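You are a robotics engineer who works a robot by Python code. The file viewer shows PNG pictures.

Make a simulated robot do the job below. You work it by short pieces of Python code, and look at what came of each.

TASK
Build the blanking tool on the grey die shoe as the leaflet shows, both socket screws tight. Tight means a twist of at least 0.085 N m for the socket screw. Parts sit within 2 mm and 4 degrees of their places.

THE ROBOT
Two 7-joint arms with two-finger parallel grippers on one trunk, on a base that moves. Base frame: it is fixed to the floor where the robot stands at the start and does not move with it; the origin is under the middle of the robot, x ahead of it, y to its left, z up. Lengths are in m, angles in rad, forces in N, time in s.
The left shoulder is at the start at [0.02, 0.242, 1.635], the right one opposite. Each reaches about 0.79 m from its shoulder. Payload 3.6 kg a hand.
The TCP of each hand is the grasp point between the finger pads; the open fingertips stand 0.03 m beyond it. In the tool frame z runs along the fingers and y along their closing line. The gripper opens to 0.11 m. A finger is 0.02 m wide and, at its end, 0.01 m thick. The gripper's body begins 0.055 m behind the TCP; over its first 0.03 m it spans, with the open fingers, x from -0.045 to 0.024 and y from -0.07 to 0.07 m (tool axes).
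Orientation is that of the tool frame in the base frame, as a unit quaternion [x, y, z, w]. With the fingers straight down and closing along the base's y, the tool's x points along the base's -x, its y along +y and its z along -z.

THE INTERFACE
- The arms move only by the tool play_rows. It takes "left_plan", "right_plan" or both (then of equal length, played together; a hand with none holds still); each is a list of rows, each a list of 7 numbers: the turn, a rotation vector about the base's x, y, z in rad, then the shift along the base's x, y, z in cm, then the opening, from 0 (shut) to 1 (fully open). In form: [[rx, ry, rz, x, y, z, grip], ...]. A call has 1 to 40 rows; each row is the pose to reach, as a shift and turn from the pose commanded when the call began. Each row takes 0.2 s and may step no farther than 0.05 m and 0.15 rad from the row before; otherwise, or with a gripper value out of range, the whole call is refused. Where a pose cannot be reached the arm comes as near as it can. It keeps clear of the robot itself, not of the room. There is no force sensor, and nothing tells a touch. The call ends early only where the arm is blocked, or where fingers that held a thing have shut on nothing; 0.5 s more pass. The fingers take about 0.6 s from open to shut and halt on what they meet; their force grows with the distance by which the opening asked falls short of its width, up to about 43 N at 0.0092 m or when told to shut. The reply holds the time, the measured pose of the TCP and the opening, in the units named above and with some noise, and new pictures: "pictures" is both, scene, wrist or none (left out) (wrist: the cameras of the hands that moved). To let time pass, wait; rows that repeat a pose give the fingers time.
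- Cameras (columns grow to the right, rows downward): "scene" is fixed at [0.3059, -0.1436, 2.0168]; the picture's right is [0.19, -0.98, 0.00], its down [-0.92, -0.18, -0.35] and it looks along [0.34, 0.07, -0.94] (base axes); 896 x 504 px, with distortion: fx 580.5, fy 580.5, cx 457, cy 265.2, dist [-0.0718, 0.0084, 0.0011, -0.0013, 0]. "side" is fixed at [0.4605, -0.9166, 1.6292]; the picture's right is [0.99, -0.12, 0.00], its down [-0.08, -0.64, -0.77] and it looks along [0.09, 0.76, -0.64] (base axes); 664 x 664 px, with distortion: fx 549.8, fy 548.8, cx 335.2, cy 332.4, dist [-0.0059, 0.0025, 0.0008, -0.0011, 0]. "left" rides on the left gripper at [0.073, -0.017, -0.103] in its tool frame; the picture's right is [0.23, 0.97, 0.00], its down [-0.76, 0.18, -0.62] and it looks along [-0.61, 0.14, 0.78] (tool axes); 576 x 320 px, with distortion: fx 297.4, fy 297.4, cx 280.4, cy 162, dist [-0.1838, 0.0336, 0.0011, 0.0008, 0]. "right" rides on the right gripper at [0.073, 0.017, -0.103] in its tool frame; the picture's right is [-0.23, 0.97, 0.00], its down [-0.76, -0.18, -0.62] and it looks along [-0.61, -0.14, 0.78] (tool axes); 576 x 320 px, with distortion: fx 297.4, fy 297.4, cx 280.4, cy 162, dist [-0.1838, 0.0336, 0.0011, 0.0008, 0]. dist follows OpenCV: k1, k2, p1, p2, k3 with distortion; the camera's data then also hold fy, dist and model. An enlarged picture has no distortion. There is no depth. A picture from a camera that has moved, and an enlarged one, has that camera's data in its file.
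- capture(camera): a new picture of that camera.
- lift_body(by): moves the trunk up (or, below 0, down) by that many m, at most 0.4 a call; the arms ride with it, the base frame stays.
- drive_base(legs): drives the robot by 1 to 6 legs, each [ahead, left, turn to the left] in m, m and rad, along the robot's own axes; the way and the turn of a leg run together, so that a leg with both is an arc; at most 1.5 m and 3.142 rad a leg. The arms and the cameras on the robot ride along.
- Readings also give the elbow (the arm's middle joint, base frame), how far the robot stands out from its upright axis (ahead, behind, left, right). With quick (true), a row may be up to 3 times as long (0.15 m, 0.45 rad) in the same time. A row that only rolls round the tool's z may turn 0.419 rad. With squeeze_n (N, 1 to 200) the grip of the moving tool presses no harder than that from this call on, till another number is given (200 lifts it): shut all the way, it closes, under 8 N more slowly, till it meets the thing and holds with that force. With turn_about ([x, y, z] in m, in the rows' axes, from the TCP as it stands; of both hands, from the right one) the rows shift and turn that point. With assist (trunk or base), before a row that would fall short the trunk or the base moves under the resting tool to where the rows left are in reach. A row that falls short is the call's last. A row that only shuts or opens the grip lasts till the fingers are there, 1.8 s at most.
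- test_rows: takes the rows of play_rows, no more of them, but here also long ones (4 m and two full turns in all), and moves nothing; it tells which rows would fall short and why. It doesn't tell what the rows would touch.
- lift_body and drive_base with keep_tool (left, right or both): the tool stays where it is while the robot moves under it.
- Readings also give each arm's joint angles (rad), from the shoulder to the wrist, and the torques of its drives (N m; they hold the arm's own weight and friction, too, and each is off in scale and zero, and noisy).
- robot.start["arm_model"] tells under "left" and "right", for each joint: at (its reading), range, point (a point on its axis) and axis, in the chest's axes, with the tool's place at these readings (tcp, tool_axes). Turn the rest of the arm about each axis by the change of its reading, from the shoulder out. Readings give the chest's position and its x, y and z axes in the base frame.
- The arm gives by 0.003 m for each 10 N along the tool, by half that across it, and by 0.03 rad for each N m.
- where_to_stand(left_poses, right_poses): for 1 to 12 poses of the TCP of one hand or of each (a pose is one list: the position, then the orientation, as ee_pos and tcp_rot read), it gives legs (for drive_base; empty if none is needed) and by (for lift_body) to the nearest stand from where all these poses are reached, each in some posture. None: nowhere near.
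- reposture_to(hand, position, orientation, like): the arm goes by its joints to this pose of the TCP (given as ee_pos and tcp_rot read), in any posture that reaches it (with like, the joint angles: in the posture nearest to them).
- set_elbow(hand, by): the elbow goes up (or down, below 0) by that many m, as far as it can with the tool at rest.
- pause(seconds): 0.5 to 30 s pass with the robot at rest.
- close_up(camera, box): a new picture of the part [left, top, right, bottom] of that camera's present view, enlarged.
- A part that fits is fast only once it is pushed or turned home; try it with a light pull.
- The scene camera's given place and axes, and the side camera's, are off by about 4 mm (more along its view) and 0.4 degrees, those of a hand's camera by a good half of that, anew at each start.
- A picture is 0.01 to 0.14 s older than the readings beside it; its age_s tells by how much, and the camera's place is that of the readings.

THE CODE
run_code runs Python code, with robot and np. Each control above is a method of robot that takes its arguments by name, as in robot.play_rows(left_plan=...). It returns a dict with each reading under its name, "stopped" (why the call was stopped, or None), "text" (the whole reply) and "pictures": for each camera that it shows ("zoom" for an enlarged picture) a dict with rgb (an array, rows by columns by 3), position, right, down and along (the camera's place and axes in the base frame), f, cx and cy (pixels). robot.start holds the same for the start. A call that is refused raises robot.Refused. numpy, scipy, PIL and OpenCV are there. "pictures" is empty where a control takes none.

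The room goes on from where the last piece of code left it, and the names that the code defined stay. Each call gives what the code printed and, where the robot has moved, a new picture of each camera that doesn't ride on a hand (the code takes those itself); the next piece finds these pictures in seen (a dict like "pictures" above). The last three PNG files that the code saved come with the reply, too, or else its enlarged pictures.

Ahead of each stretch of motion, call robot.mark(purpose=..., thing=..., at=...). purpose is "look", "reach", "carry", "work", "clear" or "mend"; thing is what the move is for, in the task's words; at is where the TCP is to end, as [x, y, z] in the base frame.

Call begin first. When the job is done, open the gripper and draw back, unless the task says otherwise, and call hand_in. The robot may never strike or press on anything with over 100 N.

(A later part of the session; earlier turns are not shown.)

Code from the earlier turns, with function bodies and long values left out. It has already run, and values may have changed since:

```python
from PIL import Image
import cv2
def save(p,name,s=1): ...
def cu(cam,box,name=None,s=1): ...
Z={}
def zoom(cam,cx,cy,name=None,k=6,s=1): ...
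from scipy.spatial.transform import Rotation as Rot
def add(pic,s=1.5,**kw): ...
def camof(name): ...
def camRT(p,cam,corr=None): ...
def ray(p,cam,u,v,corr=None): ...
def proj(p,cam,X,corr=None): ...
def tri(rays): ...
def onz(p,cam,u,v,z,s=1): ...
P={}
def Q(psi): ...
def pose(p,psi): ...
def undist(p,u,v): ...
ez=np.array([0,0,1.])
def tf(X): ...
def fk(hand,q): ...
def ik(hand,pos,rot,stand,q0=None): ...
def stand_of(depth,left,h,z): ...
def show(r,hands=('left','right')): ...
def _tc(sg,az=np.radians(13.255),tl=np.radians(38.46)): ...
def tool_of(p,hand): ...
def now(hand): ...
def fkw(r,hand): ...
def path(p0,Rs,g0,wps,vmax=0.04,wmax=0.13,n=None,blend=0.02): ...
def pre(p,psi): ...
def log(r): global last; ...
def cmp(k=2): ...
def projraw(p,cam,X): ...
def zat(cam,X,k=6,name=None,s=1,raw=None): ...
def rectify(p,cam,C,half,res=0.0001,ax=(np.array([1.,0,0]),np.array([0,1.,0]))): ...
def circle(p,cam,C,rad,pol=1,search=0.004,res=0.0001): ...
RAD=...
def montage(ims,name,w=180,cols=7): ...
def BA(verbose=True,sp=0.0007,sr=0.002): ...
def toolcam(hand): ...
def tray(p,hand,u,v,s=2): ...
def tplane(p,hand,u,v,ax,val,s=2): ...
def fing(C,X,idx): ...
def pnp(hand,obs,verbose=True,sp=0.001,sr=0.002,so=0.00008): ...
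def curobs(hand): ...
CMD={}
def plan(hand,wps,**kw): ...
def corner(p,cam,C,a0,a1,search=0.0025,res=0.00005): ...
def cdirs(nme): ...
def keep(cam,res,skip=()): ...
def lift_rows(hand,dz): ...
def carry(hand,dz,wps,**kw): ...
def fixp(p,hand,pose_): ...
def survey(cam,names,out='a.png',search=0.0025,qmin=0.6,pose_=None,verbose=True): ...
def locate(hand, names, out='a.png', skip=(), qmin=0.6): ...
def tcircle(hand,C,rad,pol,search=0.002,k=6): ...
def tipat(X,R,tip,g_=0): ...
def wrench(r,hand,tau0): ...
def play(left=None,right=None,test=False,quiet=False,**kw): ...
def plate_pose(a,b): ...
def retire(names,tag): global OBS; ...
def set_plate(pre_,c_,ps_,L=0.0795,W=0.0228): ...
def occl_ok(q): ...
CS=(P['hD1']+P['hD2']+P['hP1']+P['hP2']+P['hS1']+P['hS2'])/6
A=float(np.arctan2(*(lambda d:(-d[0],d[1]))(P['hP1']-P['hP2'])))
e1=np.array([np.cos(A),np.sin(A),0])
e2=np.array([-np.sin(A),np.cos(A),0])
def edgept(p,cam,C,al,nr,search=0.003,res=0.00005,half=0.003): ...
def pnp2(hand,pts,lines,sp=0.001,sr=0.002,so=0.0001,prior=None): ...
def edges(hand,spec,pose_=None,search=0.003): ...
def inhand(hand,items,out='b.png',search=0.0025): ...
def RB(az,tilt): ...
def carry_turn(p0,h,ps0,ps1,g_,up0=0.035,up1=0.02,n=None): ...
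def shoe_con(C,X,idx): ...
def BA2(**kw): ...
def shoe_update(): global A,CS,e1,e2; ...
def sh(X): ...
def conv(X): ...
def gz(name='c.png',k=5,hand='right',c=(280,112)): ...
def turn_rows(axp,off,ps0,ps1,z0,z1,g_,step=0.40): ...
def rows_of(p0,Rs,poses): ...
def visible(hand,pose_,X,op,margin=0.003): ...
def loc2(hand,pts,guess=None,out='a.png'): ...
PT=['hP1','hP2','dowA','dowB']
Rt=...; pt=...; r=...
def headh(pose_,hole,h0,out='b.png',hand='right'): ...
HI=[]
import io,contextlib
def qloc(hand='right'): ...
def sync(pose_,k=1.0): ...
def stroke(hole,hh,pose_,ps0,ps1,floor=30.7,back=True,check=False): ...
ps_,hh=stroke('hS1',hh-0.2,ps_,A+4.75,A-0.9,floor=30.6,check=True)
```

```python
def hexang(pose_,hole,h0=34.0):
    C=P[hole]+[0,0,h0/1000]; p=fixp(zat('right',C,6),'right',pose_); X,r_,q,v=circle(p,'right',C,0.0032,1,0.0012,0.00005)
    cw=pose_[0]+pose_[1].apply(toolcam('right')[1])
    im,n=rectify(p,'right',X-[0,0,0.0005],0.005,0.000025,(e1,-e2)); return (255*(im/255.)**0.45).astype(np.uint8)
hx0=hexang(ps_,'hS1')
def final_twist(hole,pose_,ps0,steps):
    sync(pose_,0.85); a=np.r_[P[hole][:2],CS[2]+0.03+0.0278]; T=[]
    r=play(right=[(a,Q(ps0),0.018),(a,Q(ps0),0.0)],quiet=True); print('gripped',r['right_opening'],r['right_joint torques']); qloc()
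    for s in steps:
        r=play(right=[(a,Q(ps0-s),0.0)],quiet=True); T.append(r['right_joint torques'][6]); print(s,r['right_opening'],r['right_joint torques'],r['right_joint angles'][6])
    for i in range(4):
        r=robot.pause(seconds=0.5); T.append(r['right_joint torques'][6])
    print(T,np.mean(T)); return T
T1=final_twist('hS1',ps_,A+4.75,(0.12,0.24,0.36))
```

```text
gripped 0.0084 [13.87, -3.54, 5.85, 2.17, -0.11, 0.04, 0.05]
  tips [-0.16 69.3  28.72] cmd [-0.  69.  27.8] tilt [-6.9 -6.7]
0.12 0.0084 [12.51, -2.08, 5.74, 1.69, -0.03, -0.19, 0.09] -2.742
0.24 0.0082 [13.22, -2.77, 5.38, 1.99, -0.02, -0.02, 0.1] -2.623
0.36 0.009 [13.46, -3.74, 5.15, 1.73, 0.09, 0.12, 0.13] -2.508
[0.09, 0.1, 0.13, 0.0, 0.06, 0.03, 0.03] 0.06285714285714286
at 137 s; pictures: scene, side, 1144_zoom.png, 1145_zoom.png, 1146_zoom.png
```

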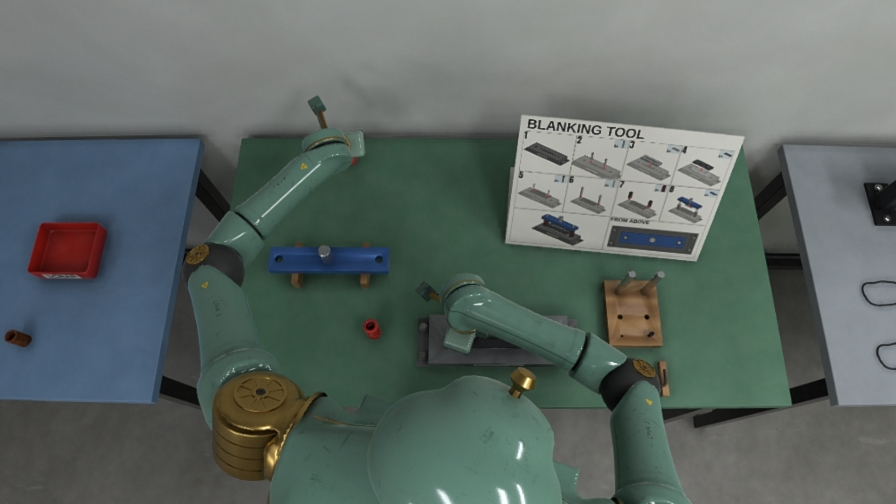

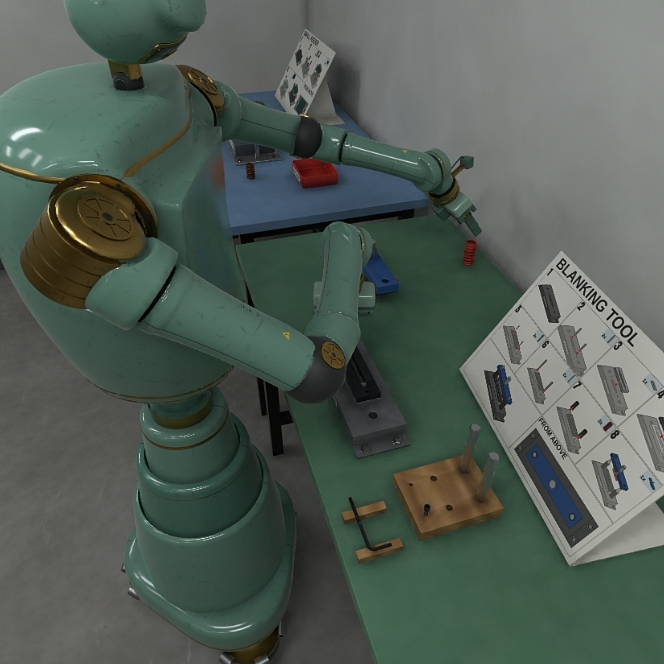

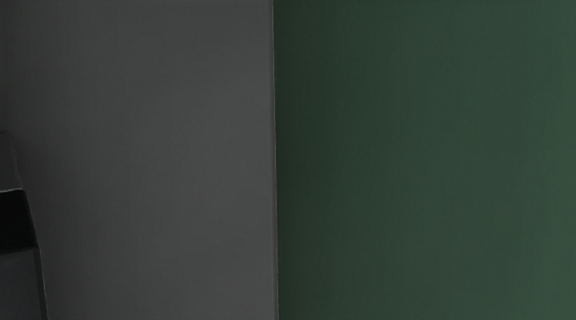

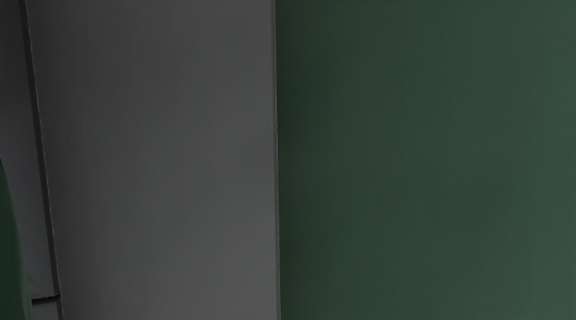

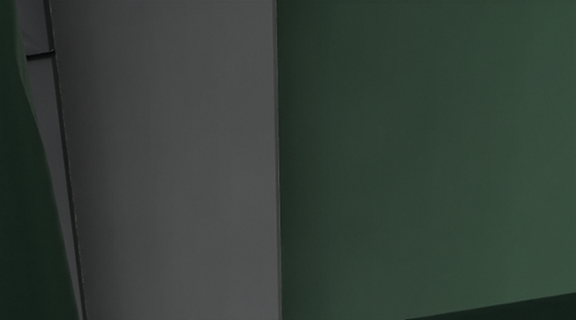

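```python
log(r); ps1=qloc(); tau0=np.array([14.6,-3.6,6.6,2.2,-0.08,0.0,-0.03])
print('F before',wrench(r,'right',tau0))
r=play(right=lift_rows('right',[0.003,0.006,0.008])); print('F',wrench(r,'right',tau0)); ps2=qloc(); gz();
```

```text
tips [-0.07 69.2  28.52] cmd [-0.  69.  27.8] tilt [-4.2 -2.3]
F before [-0.8 -0.   0.5]
t 137.4 stopped: None
right [0.578, -0.1049, 0.9405] [0.753, 0.658, -0.002, -0.002] open 0.0089 
   q [0.908, 0.003, -1.412, 1.613, 1.583, -2.124, -2.496] tau [20.85, -5.78, 10.71, 5.25, 0.32, -0.16, 0.07] elb [0.4919, -0.38, 1.1088]
chest [0.2705, -0.1303, 1.3099]
F [-0.4 -4.4 20.4]
  tips [-0.05 69.22 28.62] cmd [-0.  69.  35.8] tilt [-5.2 -2.8]
at 137 s; pictures: scene, side, c.png
```

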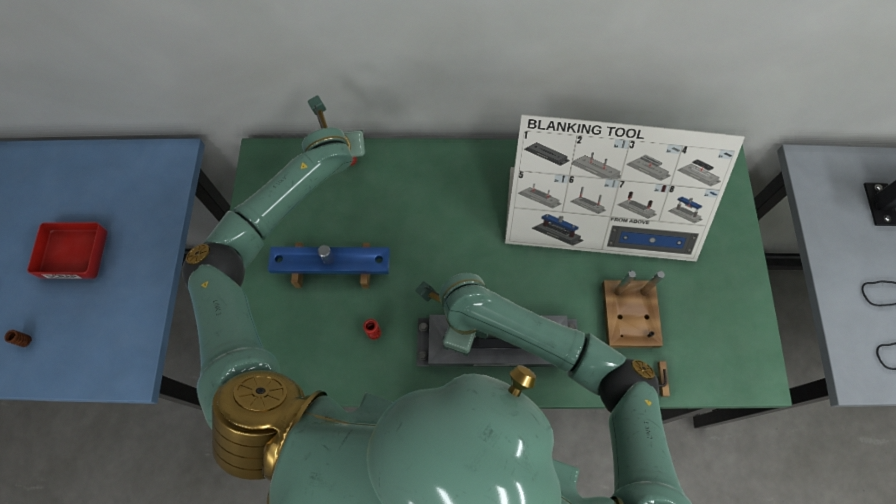

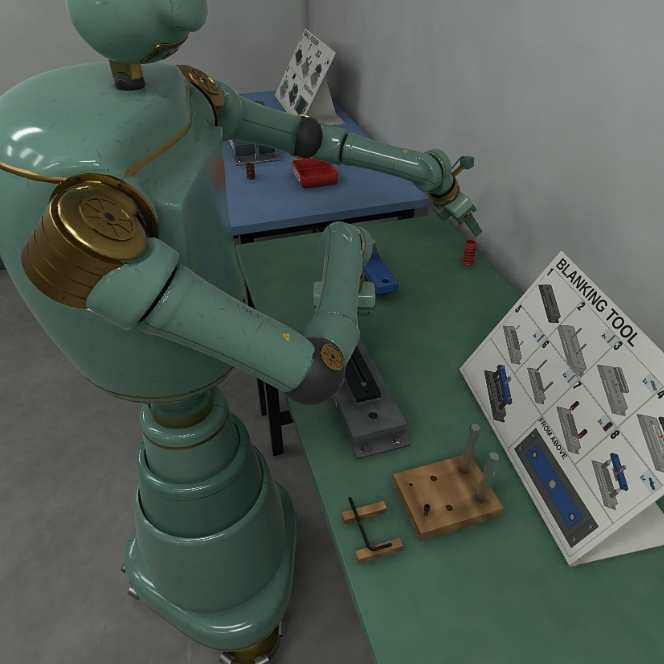

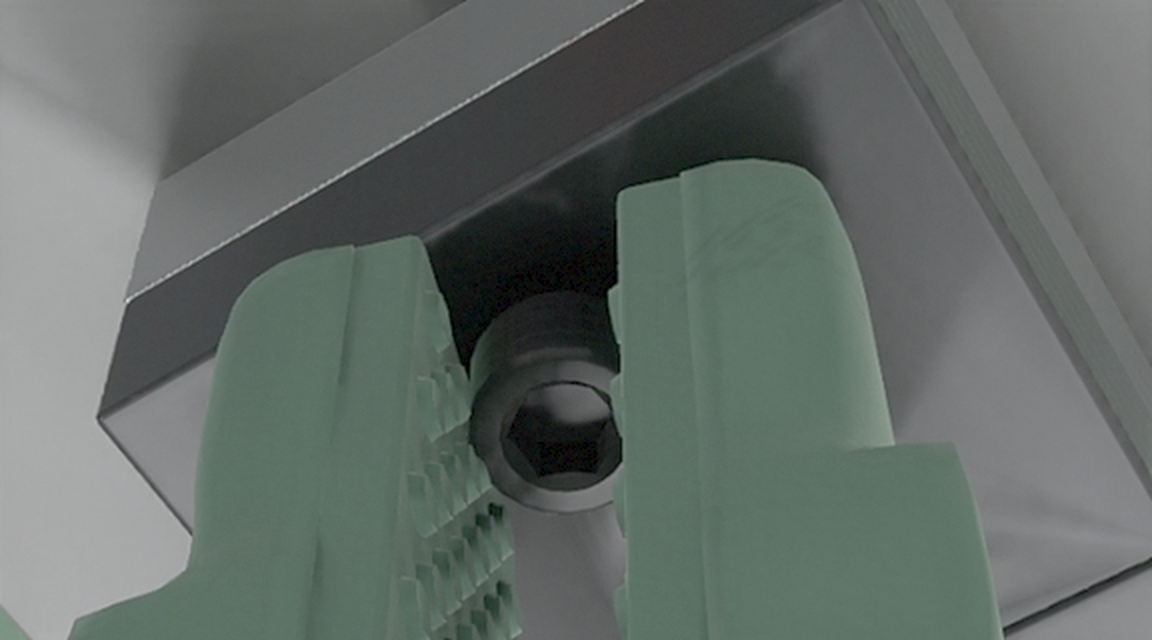

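```python
def overlay(p,cam,circs,C,half=70,sc=5,gam=0.5):
    u0,v0=proj(p,cam,C); x0,y0=int(u0-half),int(v0-half)
    M=np.array([[sc,0,-x0*sc],[0,sc,-y0*sc]],float); im=cv2.warpAffine((255*(p['rgb']/255.)**gam).astype(np.uint8),M,(2*half*sc,2*half*sc),flags=cv2.INTER_CUBIC)
    for X,rr,col in circs:
        a=np.arange(0,6.28,0.15); uv=proj(p,cam,X+rr*np.c_[np.cos(a),np.sin(a),0*a])
        for u,v in uv: cv2.circle(im,(int(round((u-x0)*sc)),int(round((v-y0)*sc))),1,col,-1)
    return im
C=P['scr2']; circs=[(C,0.00324,(0,255,255)),(C-[0,0,0.006],0.005,(255,255,0)),(C-[0,0,0.008],0.005,(255,0,0))]
i1=overlay(Z['d_key'],'side',circs,C-[0,0,0.005],50,6)
C=P['hS1']+[0,0,0.034]; circs=[(C,0.00324,(0,255,255)),(C-[0,0,0.006],0.005,(255,255,0)),(C-[0,0,0.008],0.005,(255,0,0))]
i2=overlay(fixp(zat('right',C,6),'right',ps2),'right',circs,C-[0,0,0.005],150,2)
Image.fromarray(np.hstack([i1,i2])).save('a.png')
p=cu('scene',[555,172,580,186],'b.png')
```

```text
at 137 s; pictures: a.png, b.png
```

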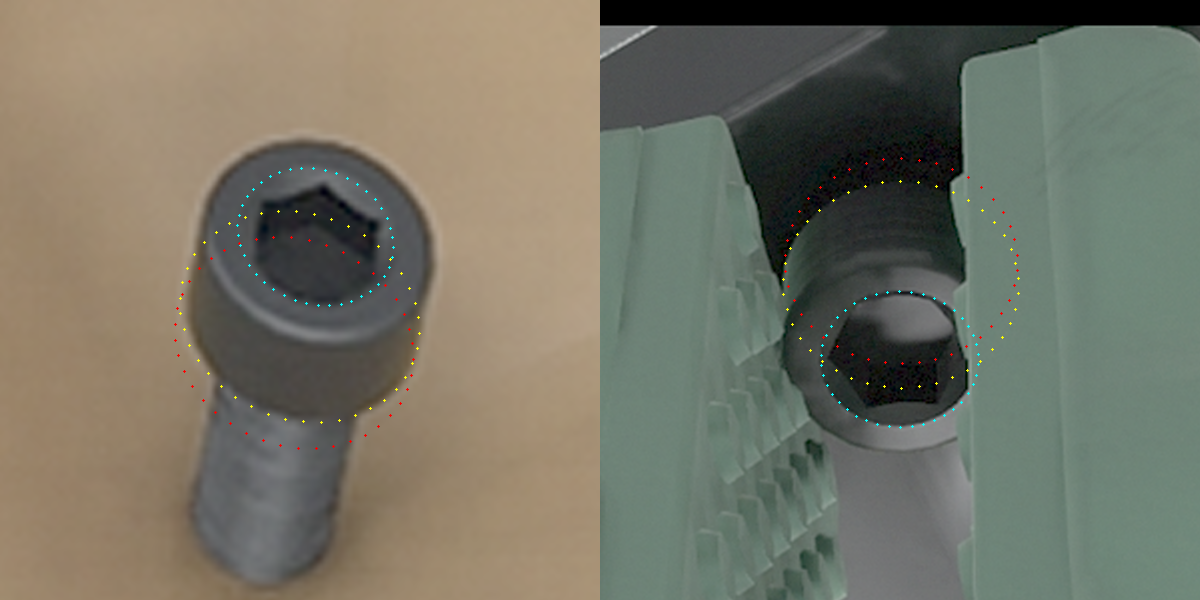

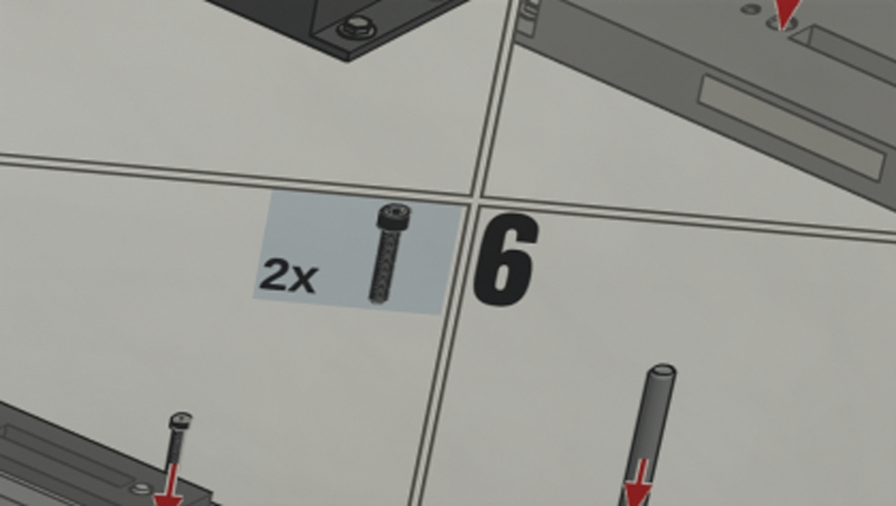

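```python
acc=np.mean([cu('scene',[545,218,580,238])['rgb'].astype(float) for i in range(6)],0).astype(np.uint8)
Image.fromarray(acc[160:280,190:350]).resize((1280,960),Image.BICUBIC).save('a.png')
Image.fromarray(acc[260:380,420:580]).resize((1280,960),Image.BICUBIC).save('b.png')
acc6=np.mean([cu('scene',[620,195,655,215])['rgb'].astype(float) for i in range(6)],0).astype(np.uint8)
Image.fromarray(acc6[150:360,0:600]).resize((1500,525),Image.BICUBIC).save('c.png')
```

```text
at 137 s; pictures: a.png, b.png, c.png
```

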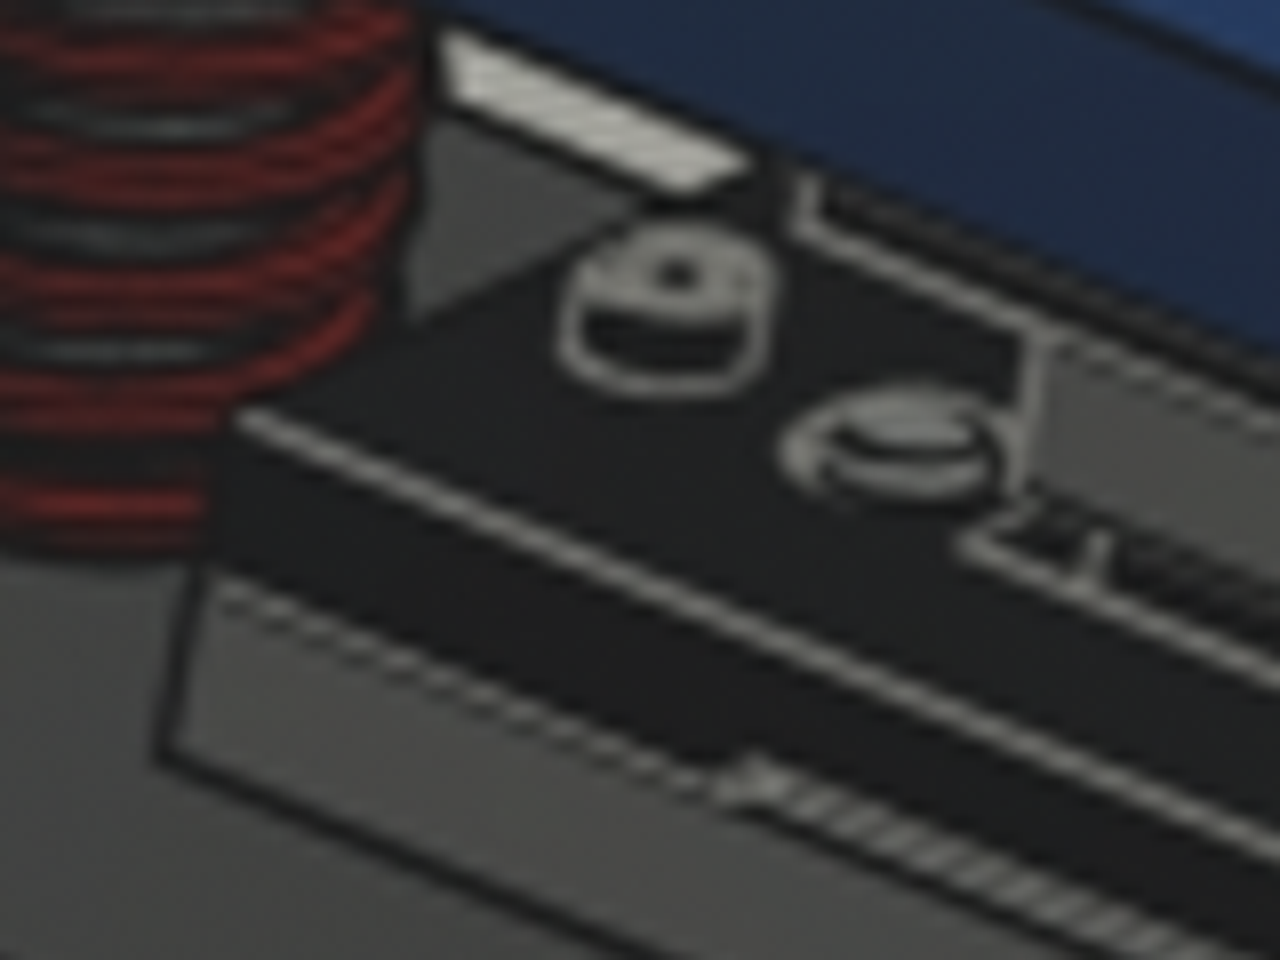

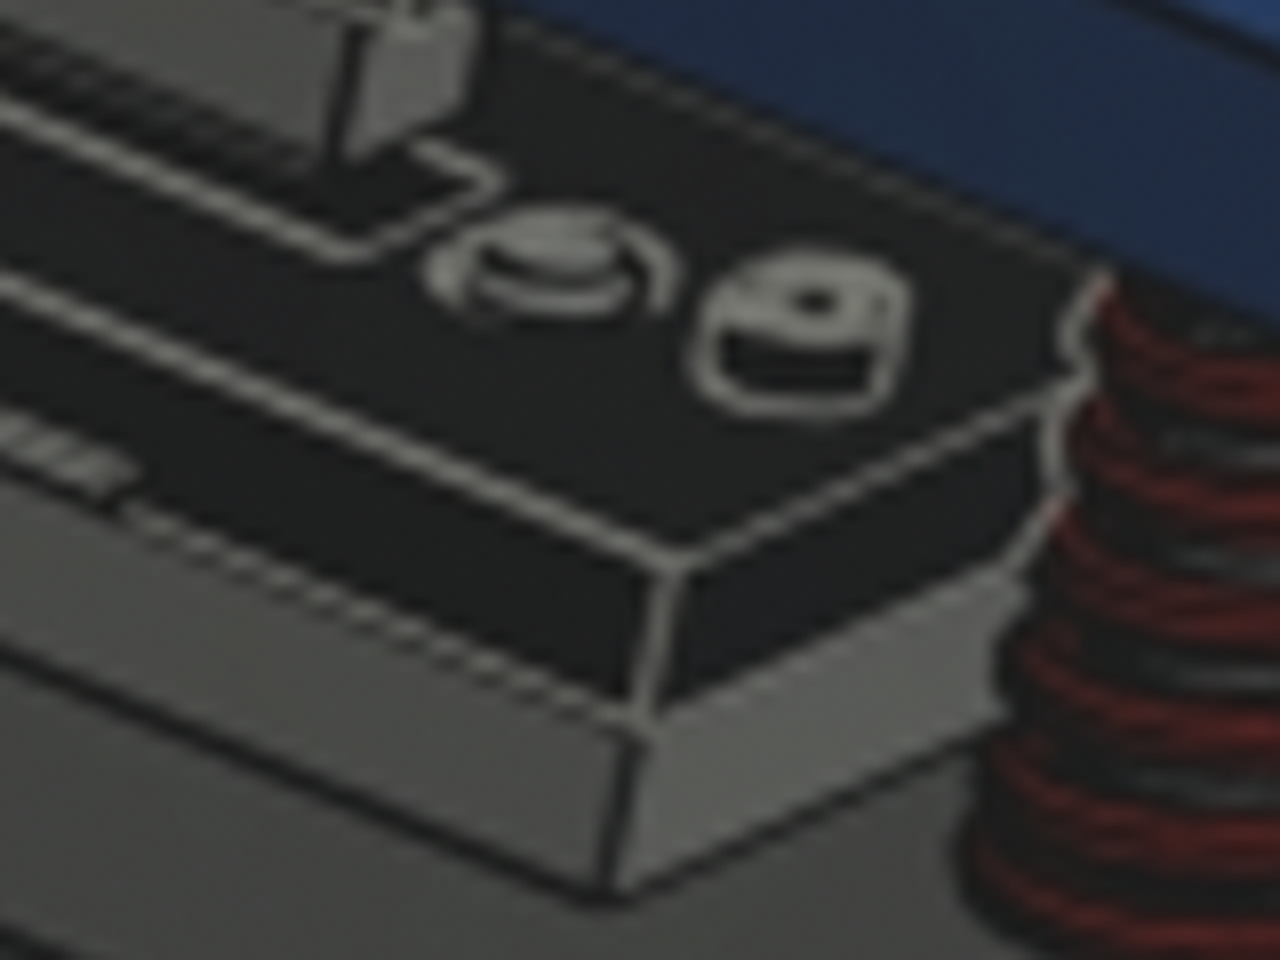

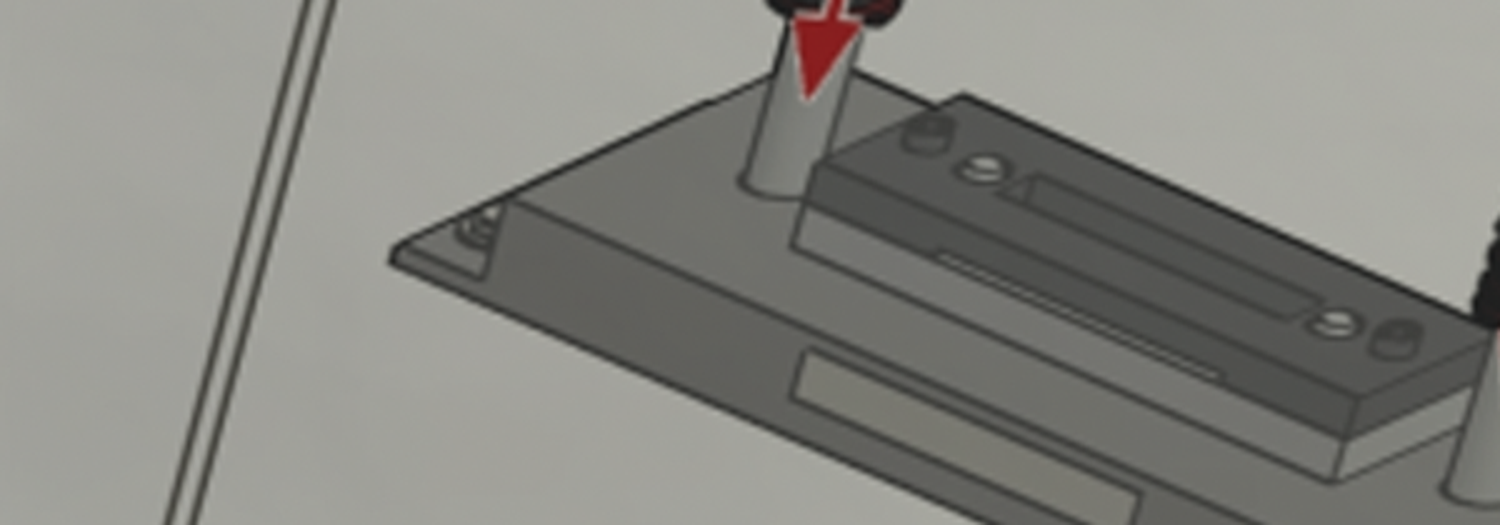

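```python
p_,R_c,_=CMD['right']; a=p_-[0,0,0.0075]; QX=Q(A+1.5*np.pi)
robot.mark(purpose='clear',thing='first socket screw',at=(a+[0,0,0.012]).tolist())
r=play(right=[(a+[0,0,0.003],R_c,0),(a,R_c,0),(a,R_c,0.018),(a+[0,0,0.005],Q(A+4.47),0.018),(a+[0,0,0.010],Q(A+4.60),0.018),(a+[0,0,0.012],QX,0.018)],quiet=True)
ps_=qloc(); hh=headh(ps_,'hS1',34.0,out='c.png')
hx1=hexang(ps_,'hS1'); Image.fromarray(np.hstack([hx0,hx1])).save('c.png')
C=P['hD1']+[0,0,0.030]; circs=[(P['dowA'],0.004,(0,255,255)),(C-[0,0,0.004]-0.0003*e2,0.00525,(255,255,0)),(P['hS1']+[0,0,0.034],0.00324,(0,255,255)),(P['hS1']+[0,0,0.028],0.005,(255,255,0))]
p=fixp(zat('right',C+0.009*e2,4),'right',ps_); Image.fromarray(overlay(p,'right',circs,C+0.009*e2,150,3)).save('a.png')
sp_=[(CS+sg*0.023*e1+s*e2+[0,0,0.026],e2,e1) for sg in(-1,1) for s in(0.075,0.03,0.0,)]
Ls,ims=edges('right',sp_,ps_,0.0012); montage([(t,(255*(v/255.)**0.5).astype(np.uint8)) for t,v in ims],'b.png')
```

```text
tips [-0.18 69.15 40.05] cmd [-0.  69.  40.3] tilt [-7.7 -2.6]
HEAD [ 0.03 68.99 34.03] r 3.23 q 0.86
at 139 s; pictures: scene, side, c.png, a.png, b.png
```

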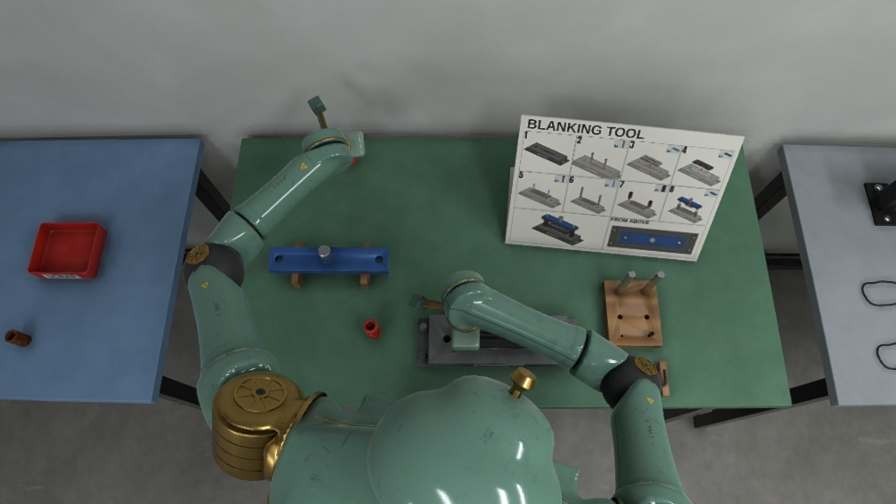

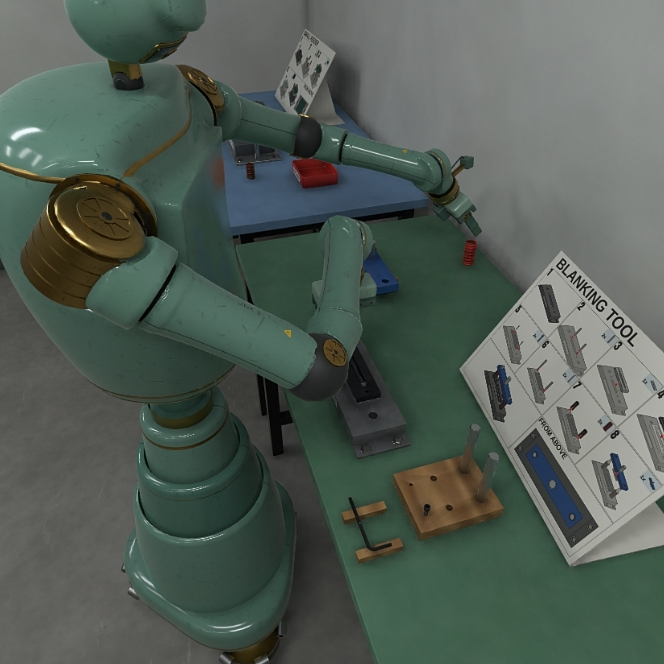

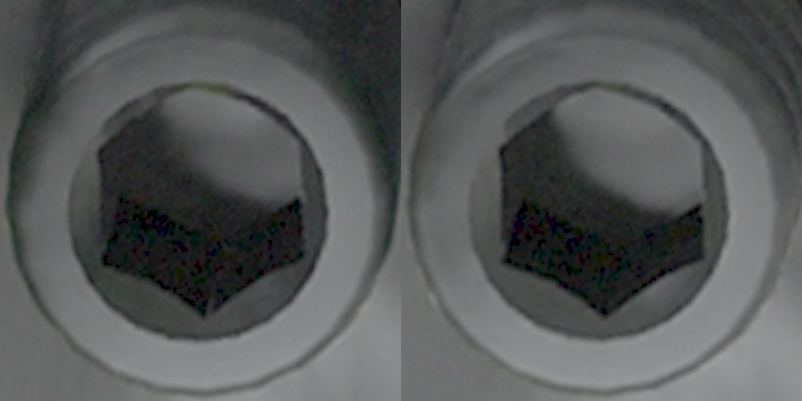

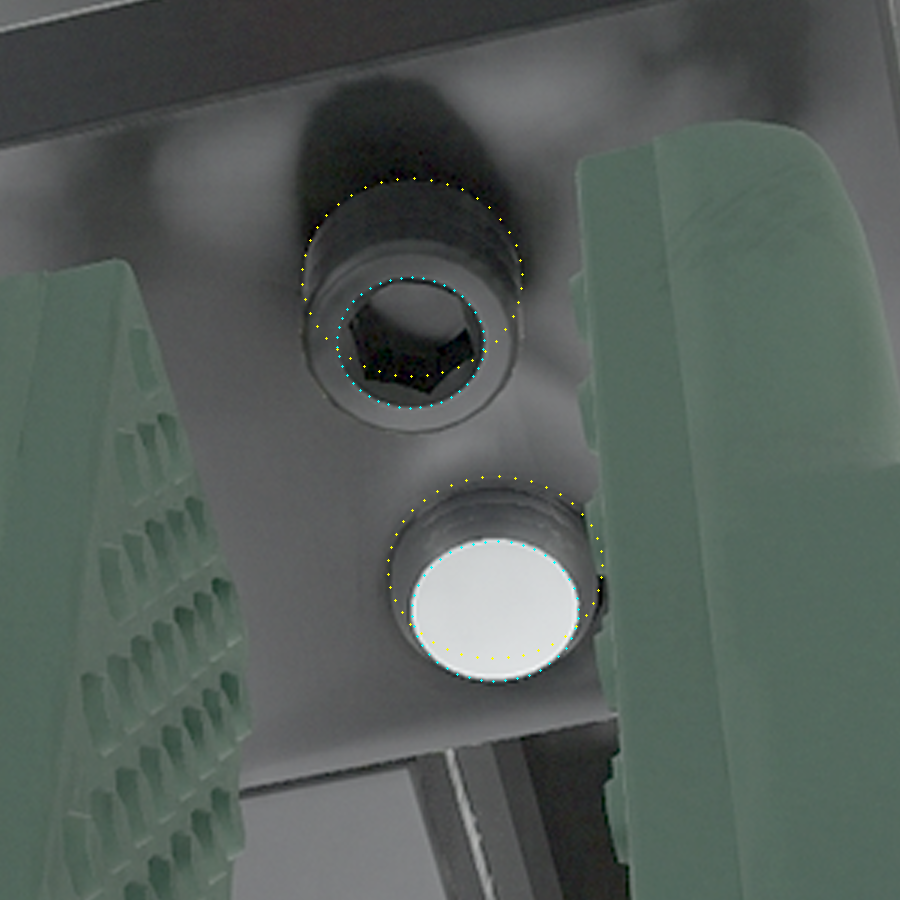

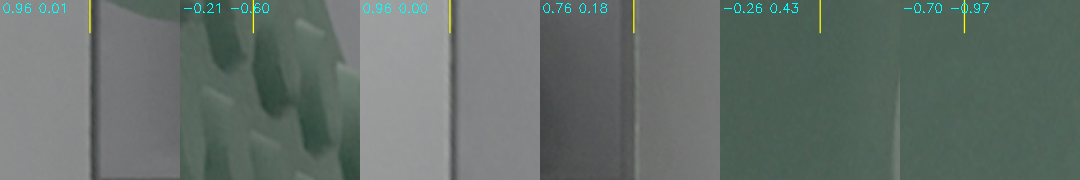

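```python
sync(ps_); d0=P['hD1']-0.002*e2+[0,0,0.03]
robot.mark(purpose='work',thing='first dowel pin',at=(d0+[0,0,0.030]).tolist())
tau0=np.array(last['right_joint torques'])
r=play(right=[(d0+0.012*e2+[0,0,0.040],QX,0.008),(d0+0.003*e2+[0,0,0.039],QX,0.0),(d0+[0,0,0.036],QX,0)]+[(d0+[0,0,z/1000],QX,0) for z in(32,29,25,21,17)])
print('F',wrench(r,'right',tau0)); ps_=qloc()
r=play(right=[(d0+[0,0,z/1000],QX,0) for z in(14,11,9)])
print('F',wrench(r,'right',tau0)); ps_=qloc(); gz();
```

```text
t 141.1 stopped: None
right [0.5819, -0.1233, 0.9415] [0.638, 0.77, 0.002, -0.001] open 0.0 
   q [0.916, 0.056, -1.403, 1.644, 1.588, -2.112, -2.845] tau [1.69, -0.59, -1.87, -2.25, -0.28, 0.6, -0.11] elb [0.493, -0.3963, 1.1133]
chest [0.2668, -0.1321, 1.3126]
F [ -4.6   5.5 -36.3]
  tips [ 0.43 49.91 30.25] cmd [-0. 50. 17.] tilt [-0.4 -1.4]
t 142.2 stopped: stopped in row 3 (right hand): the arm was blocked; the commanded pose is now the measured one
right [0.5838, -0.1222, 0.9406] [0.638, 0.77, 0.002, 0.0] open 0.0 
   q [0.922, 0.056, -1.405, 1.644, 1.588, -2.11, -2.845] tau [11.36, -3.47, 4.8, 1.88, 0.34, 0.19, -0.08] elb [0.4949, -0.3973, 1.1109]
chest [0.2696, -0.1325, 1.3106]
!! stopped in row 3 (right hand): the arm was blocked; the commanded pose is now the measured one ['stopped in row 3 (right hand): the arm was blocked; the commanded pose is now the measured one']
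Traceback (most recent call last):
  File "code71", line 6, in <module>
    r=play(right=[(d0+[0,0,z/1000],QX,0) for z in(14,11,9)])
  File "code38", line 13, in play
    if r['stopped'] or any('reach' in l or 'block' in l for l in extra): raise RuntimeError('move ended short')
                                                                         ^^^^^^^^^^^^^^^^^^^^^^^^^^^^^^^^^^^^^^
RuntimeError: move ended short
at 142 s; pictures: scene, side, 1281_zoom.png, 1282_zoom.png, 1283_zoom.png
```

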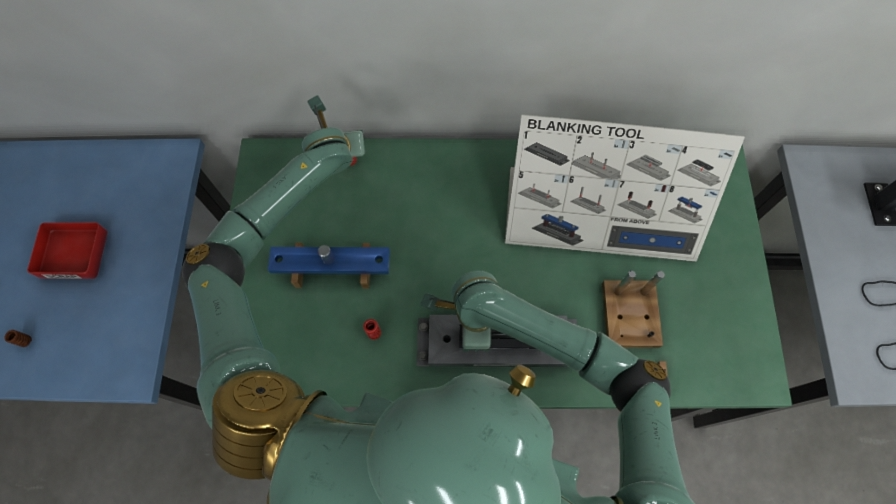

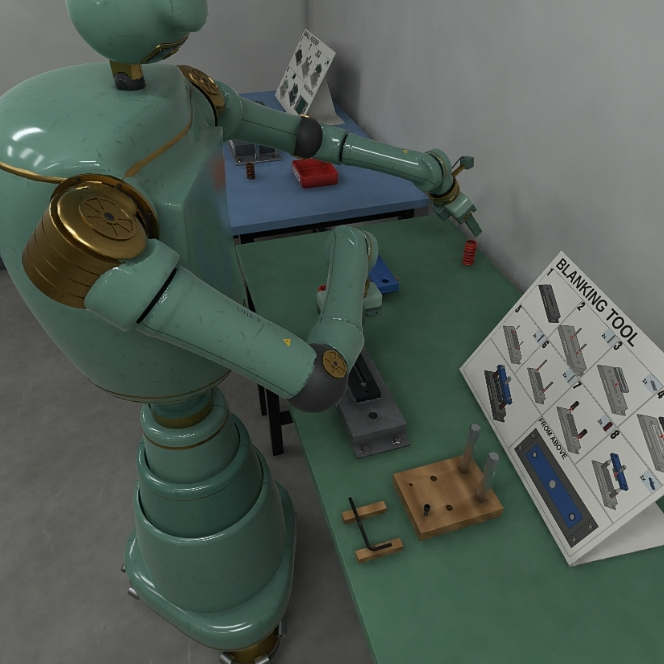

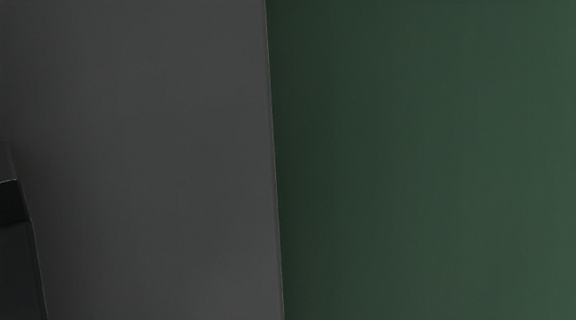

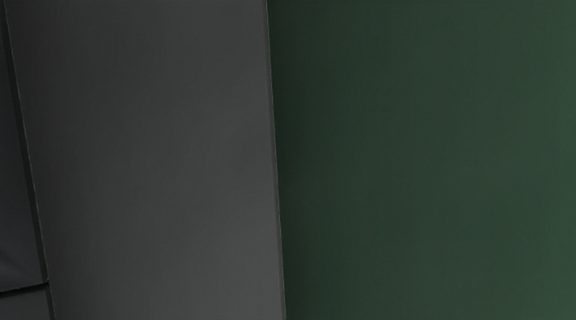

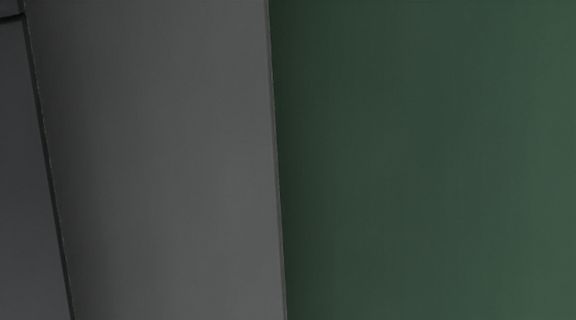

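```python
CMD['right']=[now('right')[0],QX,0.0]; ps_=qloc(); CMD['right'][0]=ps_[0]-[0,0,0.002]; CMD['right'][1]=ps_[1]
gs=P['scr2']+[0,0,0.024]; p0=CMD['right'][0]
robot.mark(purpose='reach',thing='second socket screw',at=gs.tolist())
R_=[(p0+[0,0,0.006],QX,0.0),(p0+[0,0,0.016],QX,0.012)]+carry_turn(p0+[0,0,0.016],gs+[0,0,0.018],A+1.5*np.pi,A+np.pi,0.026,0.02,0.035,15)
if play(right=R_,test=True):
    r=play(right=R_)
    P['rk_fr']=P['rk_nr']+P['rk_fl']-P['rk_nl']
    for n,s in(('rh1','dow1'),('rh2','dow2'),('rs1','scr1')): P[n]=np.r_[P[s][:2],P['rk_nl'][2]]
    RAD['rh']=(0.0054,1); RAD['rs']=(0.0034,1)
    save(robot.capture(camera='right')['pictures']['right'],'c.png',2)
    (pt,Rt),res=locate('right',['scr2','rh1','rh2','rs1','rk_nr','rk_nl'],'b.png',qmin=0.5); print(CMD['right'][0],Rt.apply([0,0,1.]))
    zat('side',P['hS1']+[0,0,0.03],6,'a.png',1.5)
```

```text
tips [ 4.09 49.11 30.38] cmd [ 2.69 49.15 30.37] tilt [ 0.7 -1.1]
every row is in reach
t 146.0 stopped: None
right [0.6559, -0.4729, 0.9357] [0.996, 0.093, -0.001, -0.001] open 0.026 
   q [0.873, 0.812, -1.087, 1.634, 1.641, -1.808, -2.197] tau [16.37, 3.45, 7.81, 1.53, -0.18, 0.03, -0.07] elb [0.4027, -0.6079, 1.1617]
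chest [0.27, -0.1324, 1.312]
right scr2 [ 0.08 -0.1 ] r4.92; rh1 [-0.05  0.07] r5.43; rh2 [-0.09  0.02] r5.45; rs1 [0.09 0.01] r2.73; rk_nl [-0.44  0.46] r0.00
pnp right 5 pos [ 0.6566 -0.4739  0.9362] rot [ 0.0022  0.002  -2.9509] d [-3.83 -2.75  0.32  0.75 -0.85 -0.22] sd [1.64 1.62 0.83 0.12 0.1  0.21] maxres 0.21
[ 0.6574 -0.4736  0.9348] [ 0.0013  0.0015 -1.    ]
at 146 s; pictures: scene, side, c.png, b.png, a.png
```

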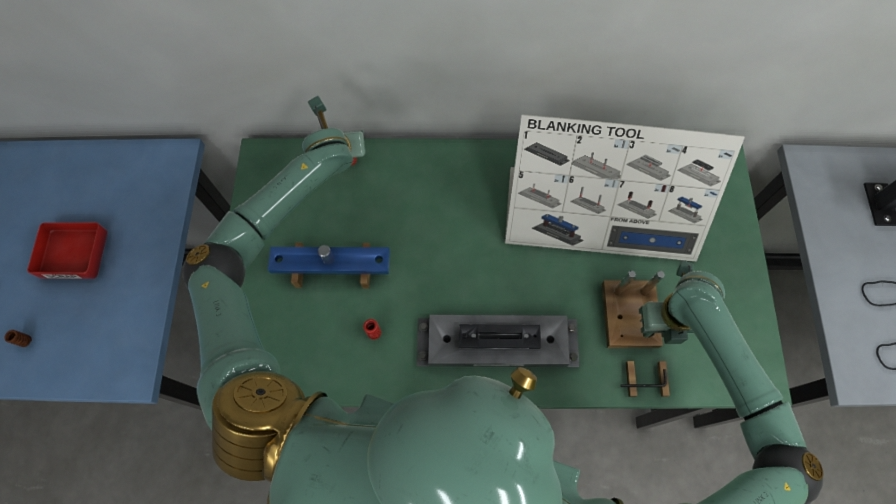

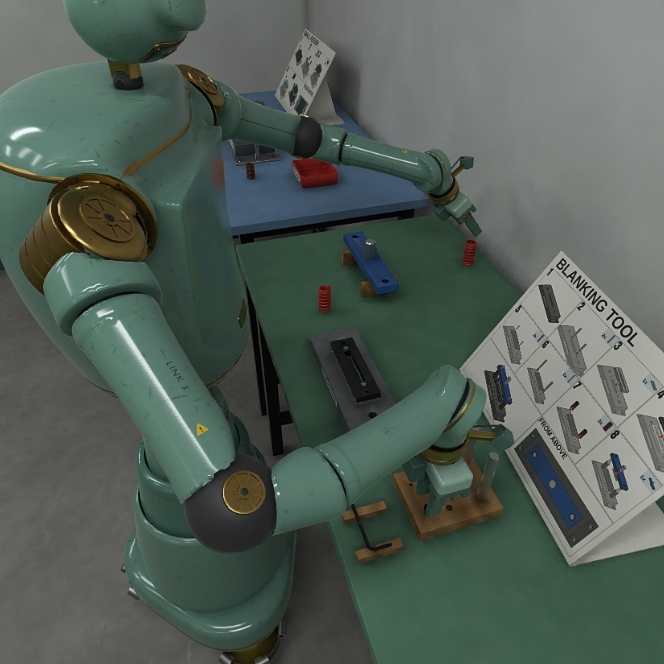

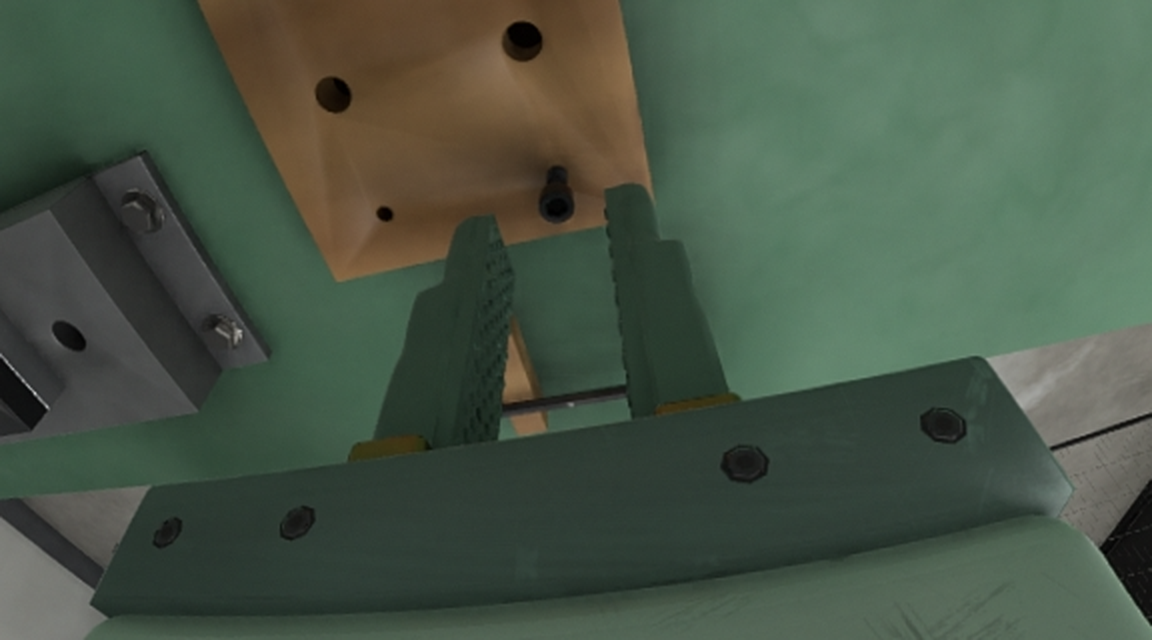

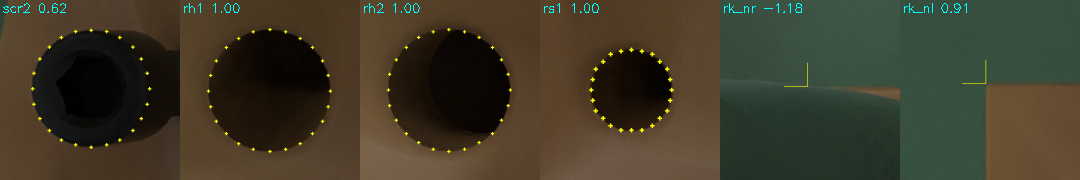

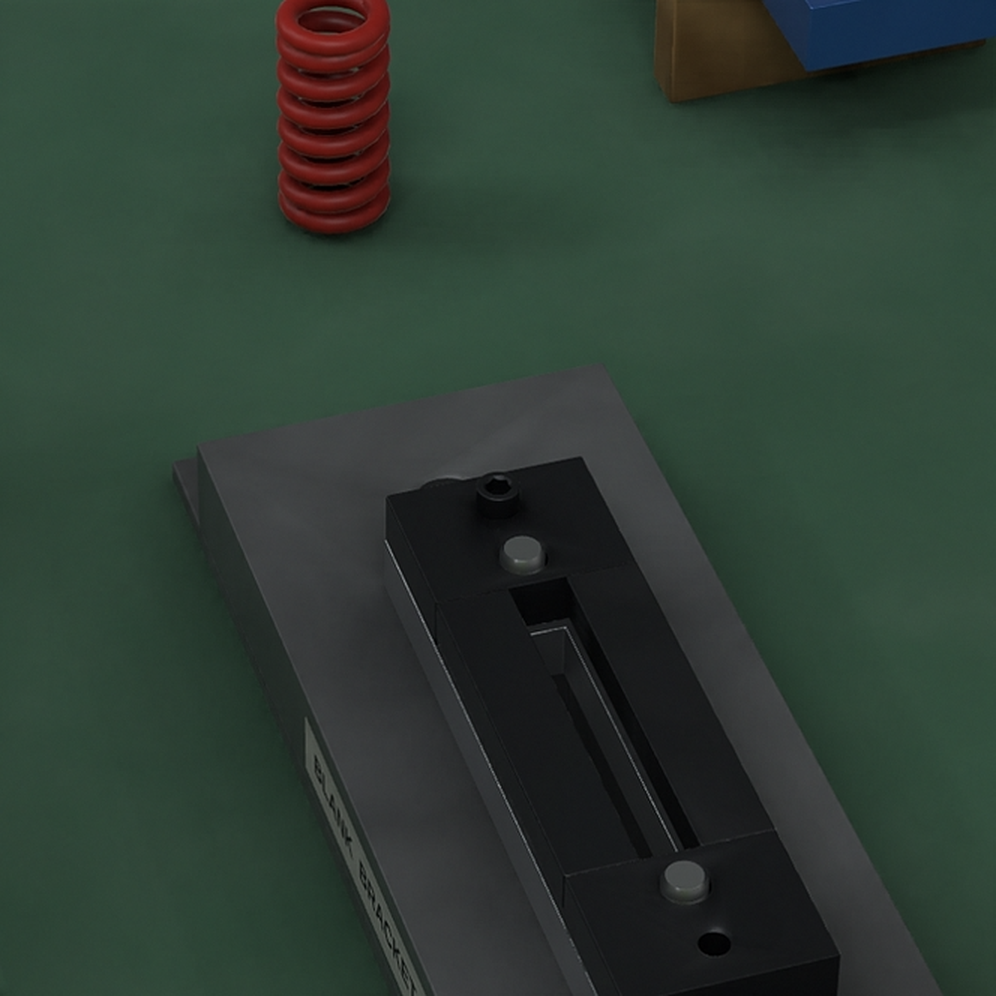

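```python
CMD['right'][:2]=pt,Rot.from_rotvec([0.001,0.001,-0.002])*Rt
QP=Q(A+np.pi)
r=play(right=[(gs+[0,0,d],QP,o) for d,o in((0.011,0.024),(0.004,0.02),(0.0,0.018))],quiet=True)
X=inhand('right',[('head',[0,0,0.0245],0.005,1)],search=0.002)
if np.linalg.norm(X[0][:2])<0.0012:
    r=play(right=[(gs,QP,0.0)],quiet=True); print(r['right_opening'])
    res=survey('right',['rh1','rh2','rs1','rk_nl'],None,0.002,0.4,(gs,QP)); pt,Rt=pnp('right',list(res.values())); head=Rt.inv().apply(P['scr2']-pt); print('screw in tool',head*1000, Rt.inv().apply(-ez))
    robot.mark(purpose='carry',thing='second socket screw',at=(P['hS2']+[0,0,0.062]).tolist())
    r=play(right=lift_rows('right',[0.004,0.013,0.026,0.04]),quiet=True)
    X=inhand('right',[('head',head+[0,0,0.0002],0.005,1),('tip',head+[0,0,0.037],0.003,1)],search=0.0012); gz()
    zat('side',P['scr2']+[0,0,0.02],6,'a.png',1.5)
```

```text
tool circle [-1.06  0.54 24.5 ] r 4.96 q 0.67
0.0083
right rh1 [-1.05 -0.54] r5.44; rh2 [-0.85 -0.46] r5.43; rs1 [-0.94 -0.56] r2.74; rk_nl [-1.81  0.06] r0.00
pnp right 4 pos [ 0.6579 -0.4728  0.9168] rot [ 0.0117 -0.0097 -2.9568] d [-2.11 -3.16  1.61  0.84 -0.12 -0.28] sd [1.9  1.75 0.87 0.11 0.1  0.23] maxres 0.24
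screw in tool [-0.8234  0.5279 23.9797] [-0.0072 -0.0072  0.9999]
tool circle [-0.54 -0.05 24.18] r 4.98 q 0.33
tool circle [-0.49  0.7  60.98] r 3.04 q 0.60
at 149 s; pictures: scene, side, b.png, c.png, a.png
```

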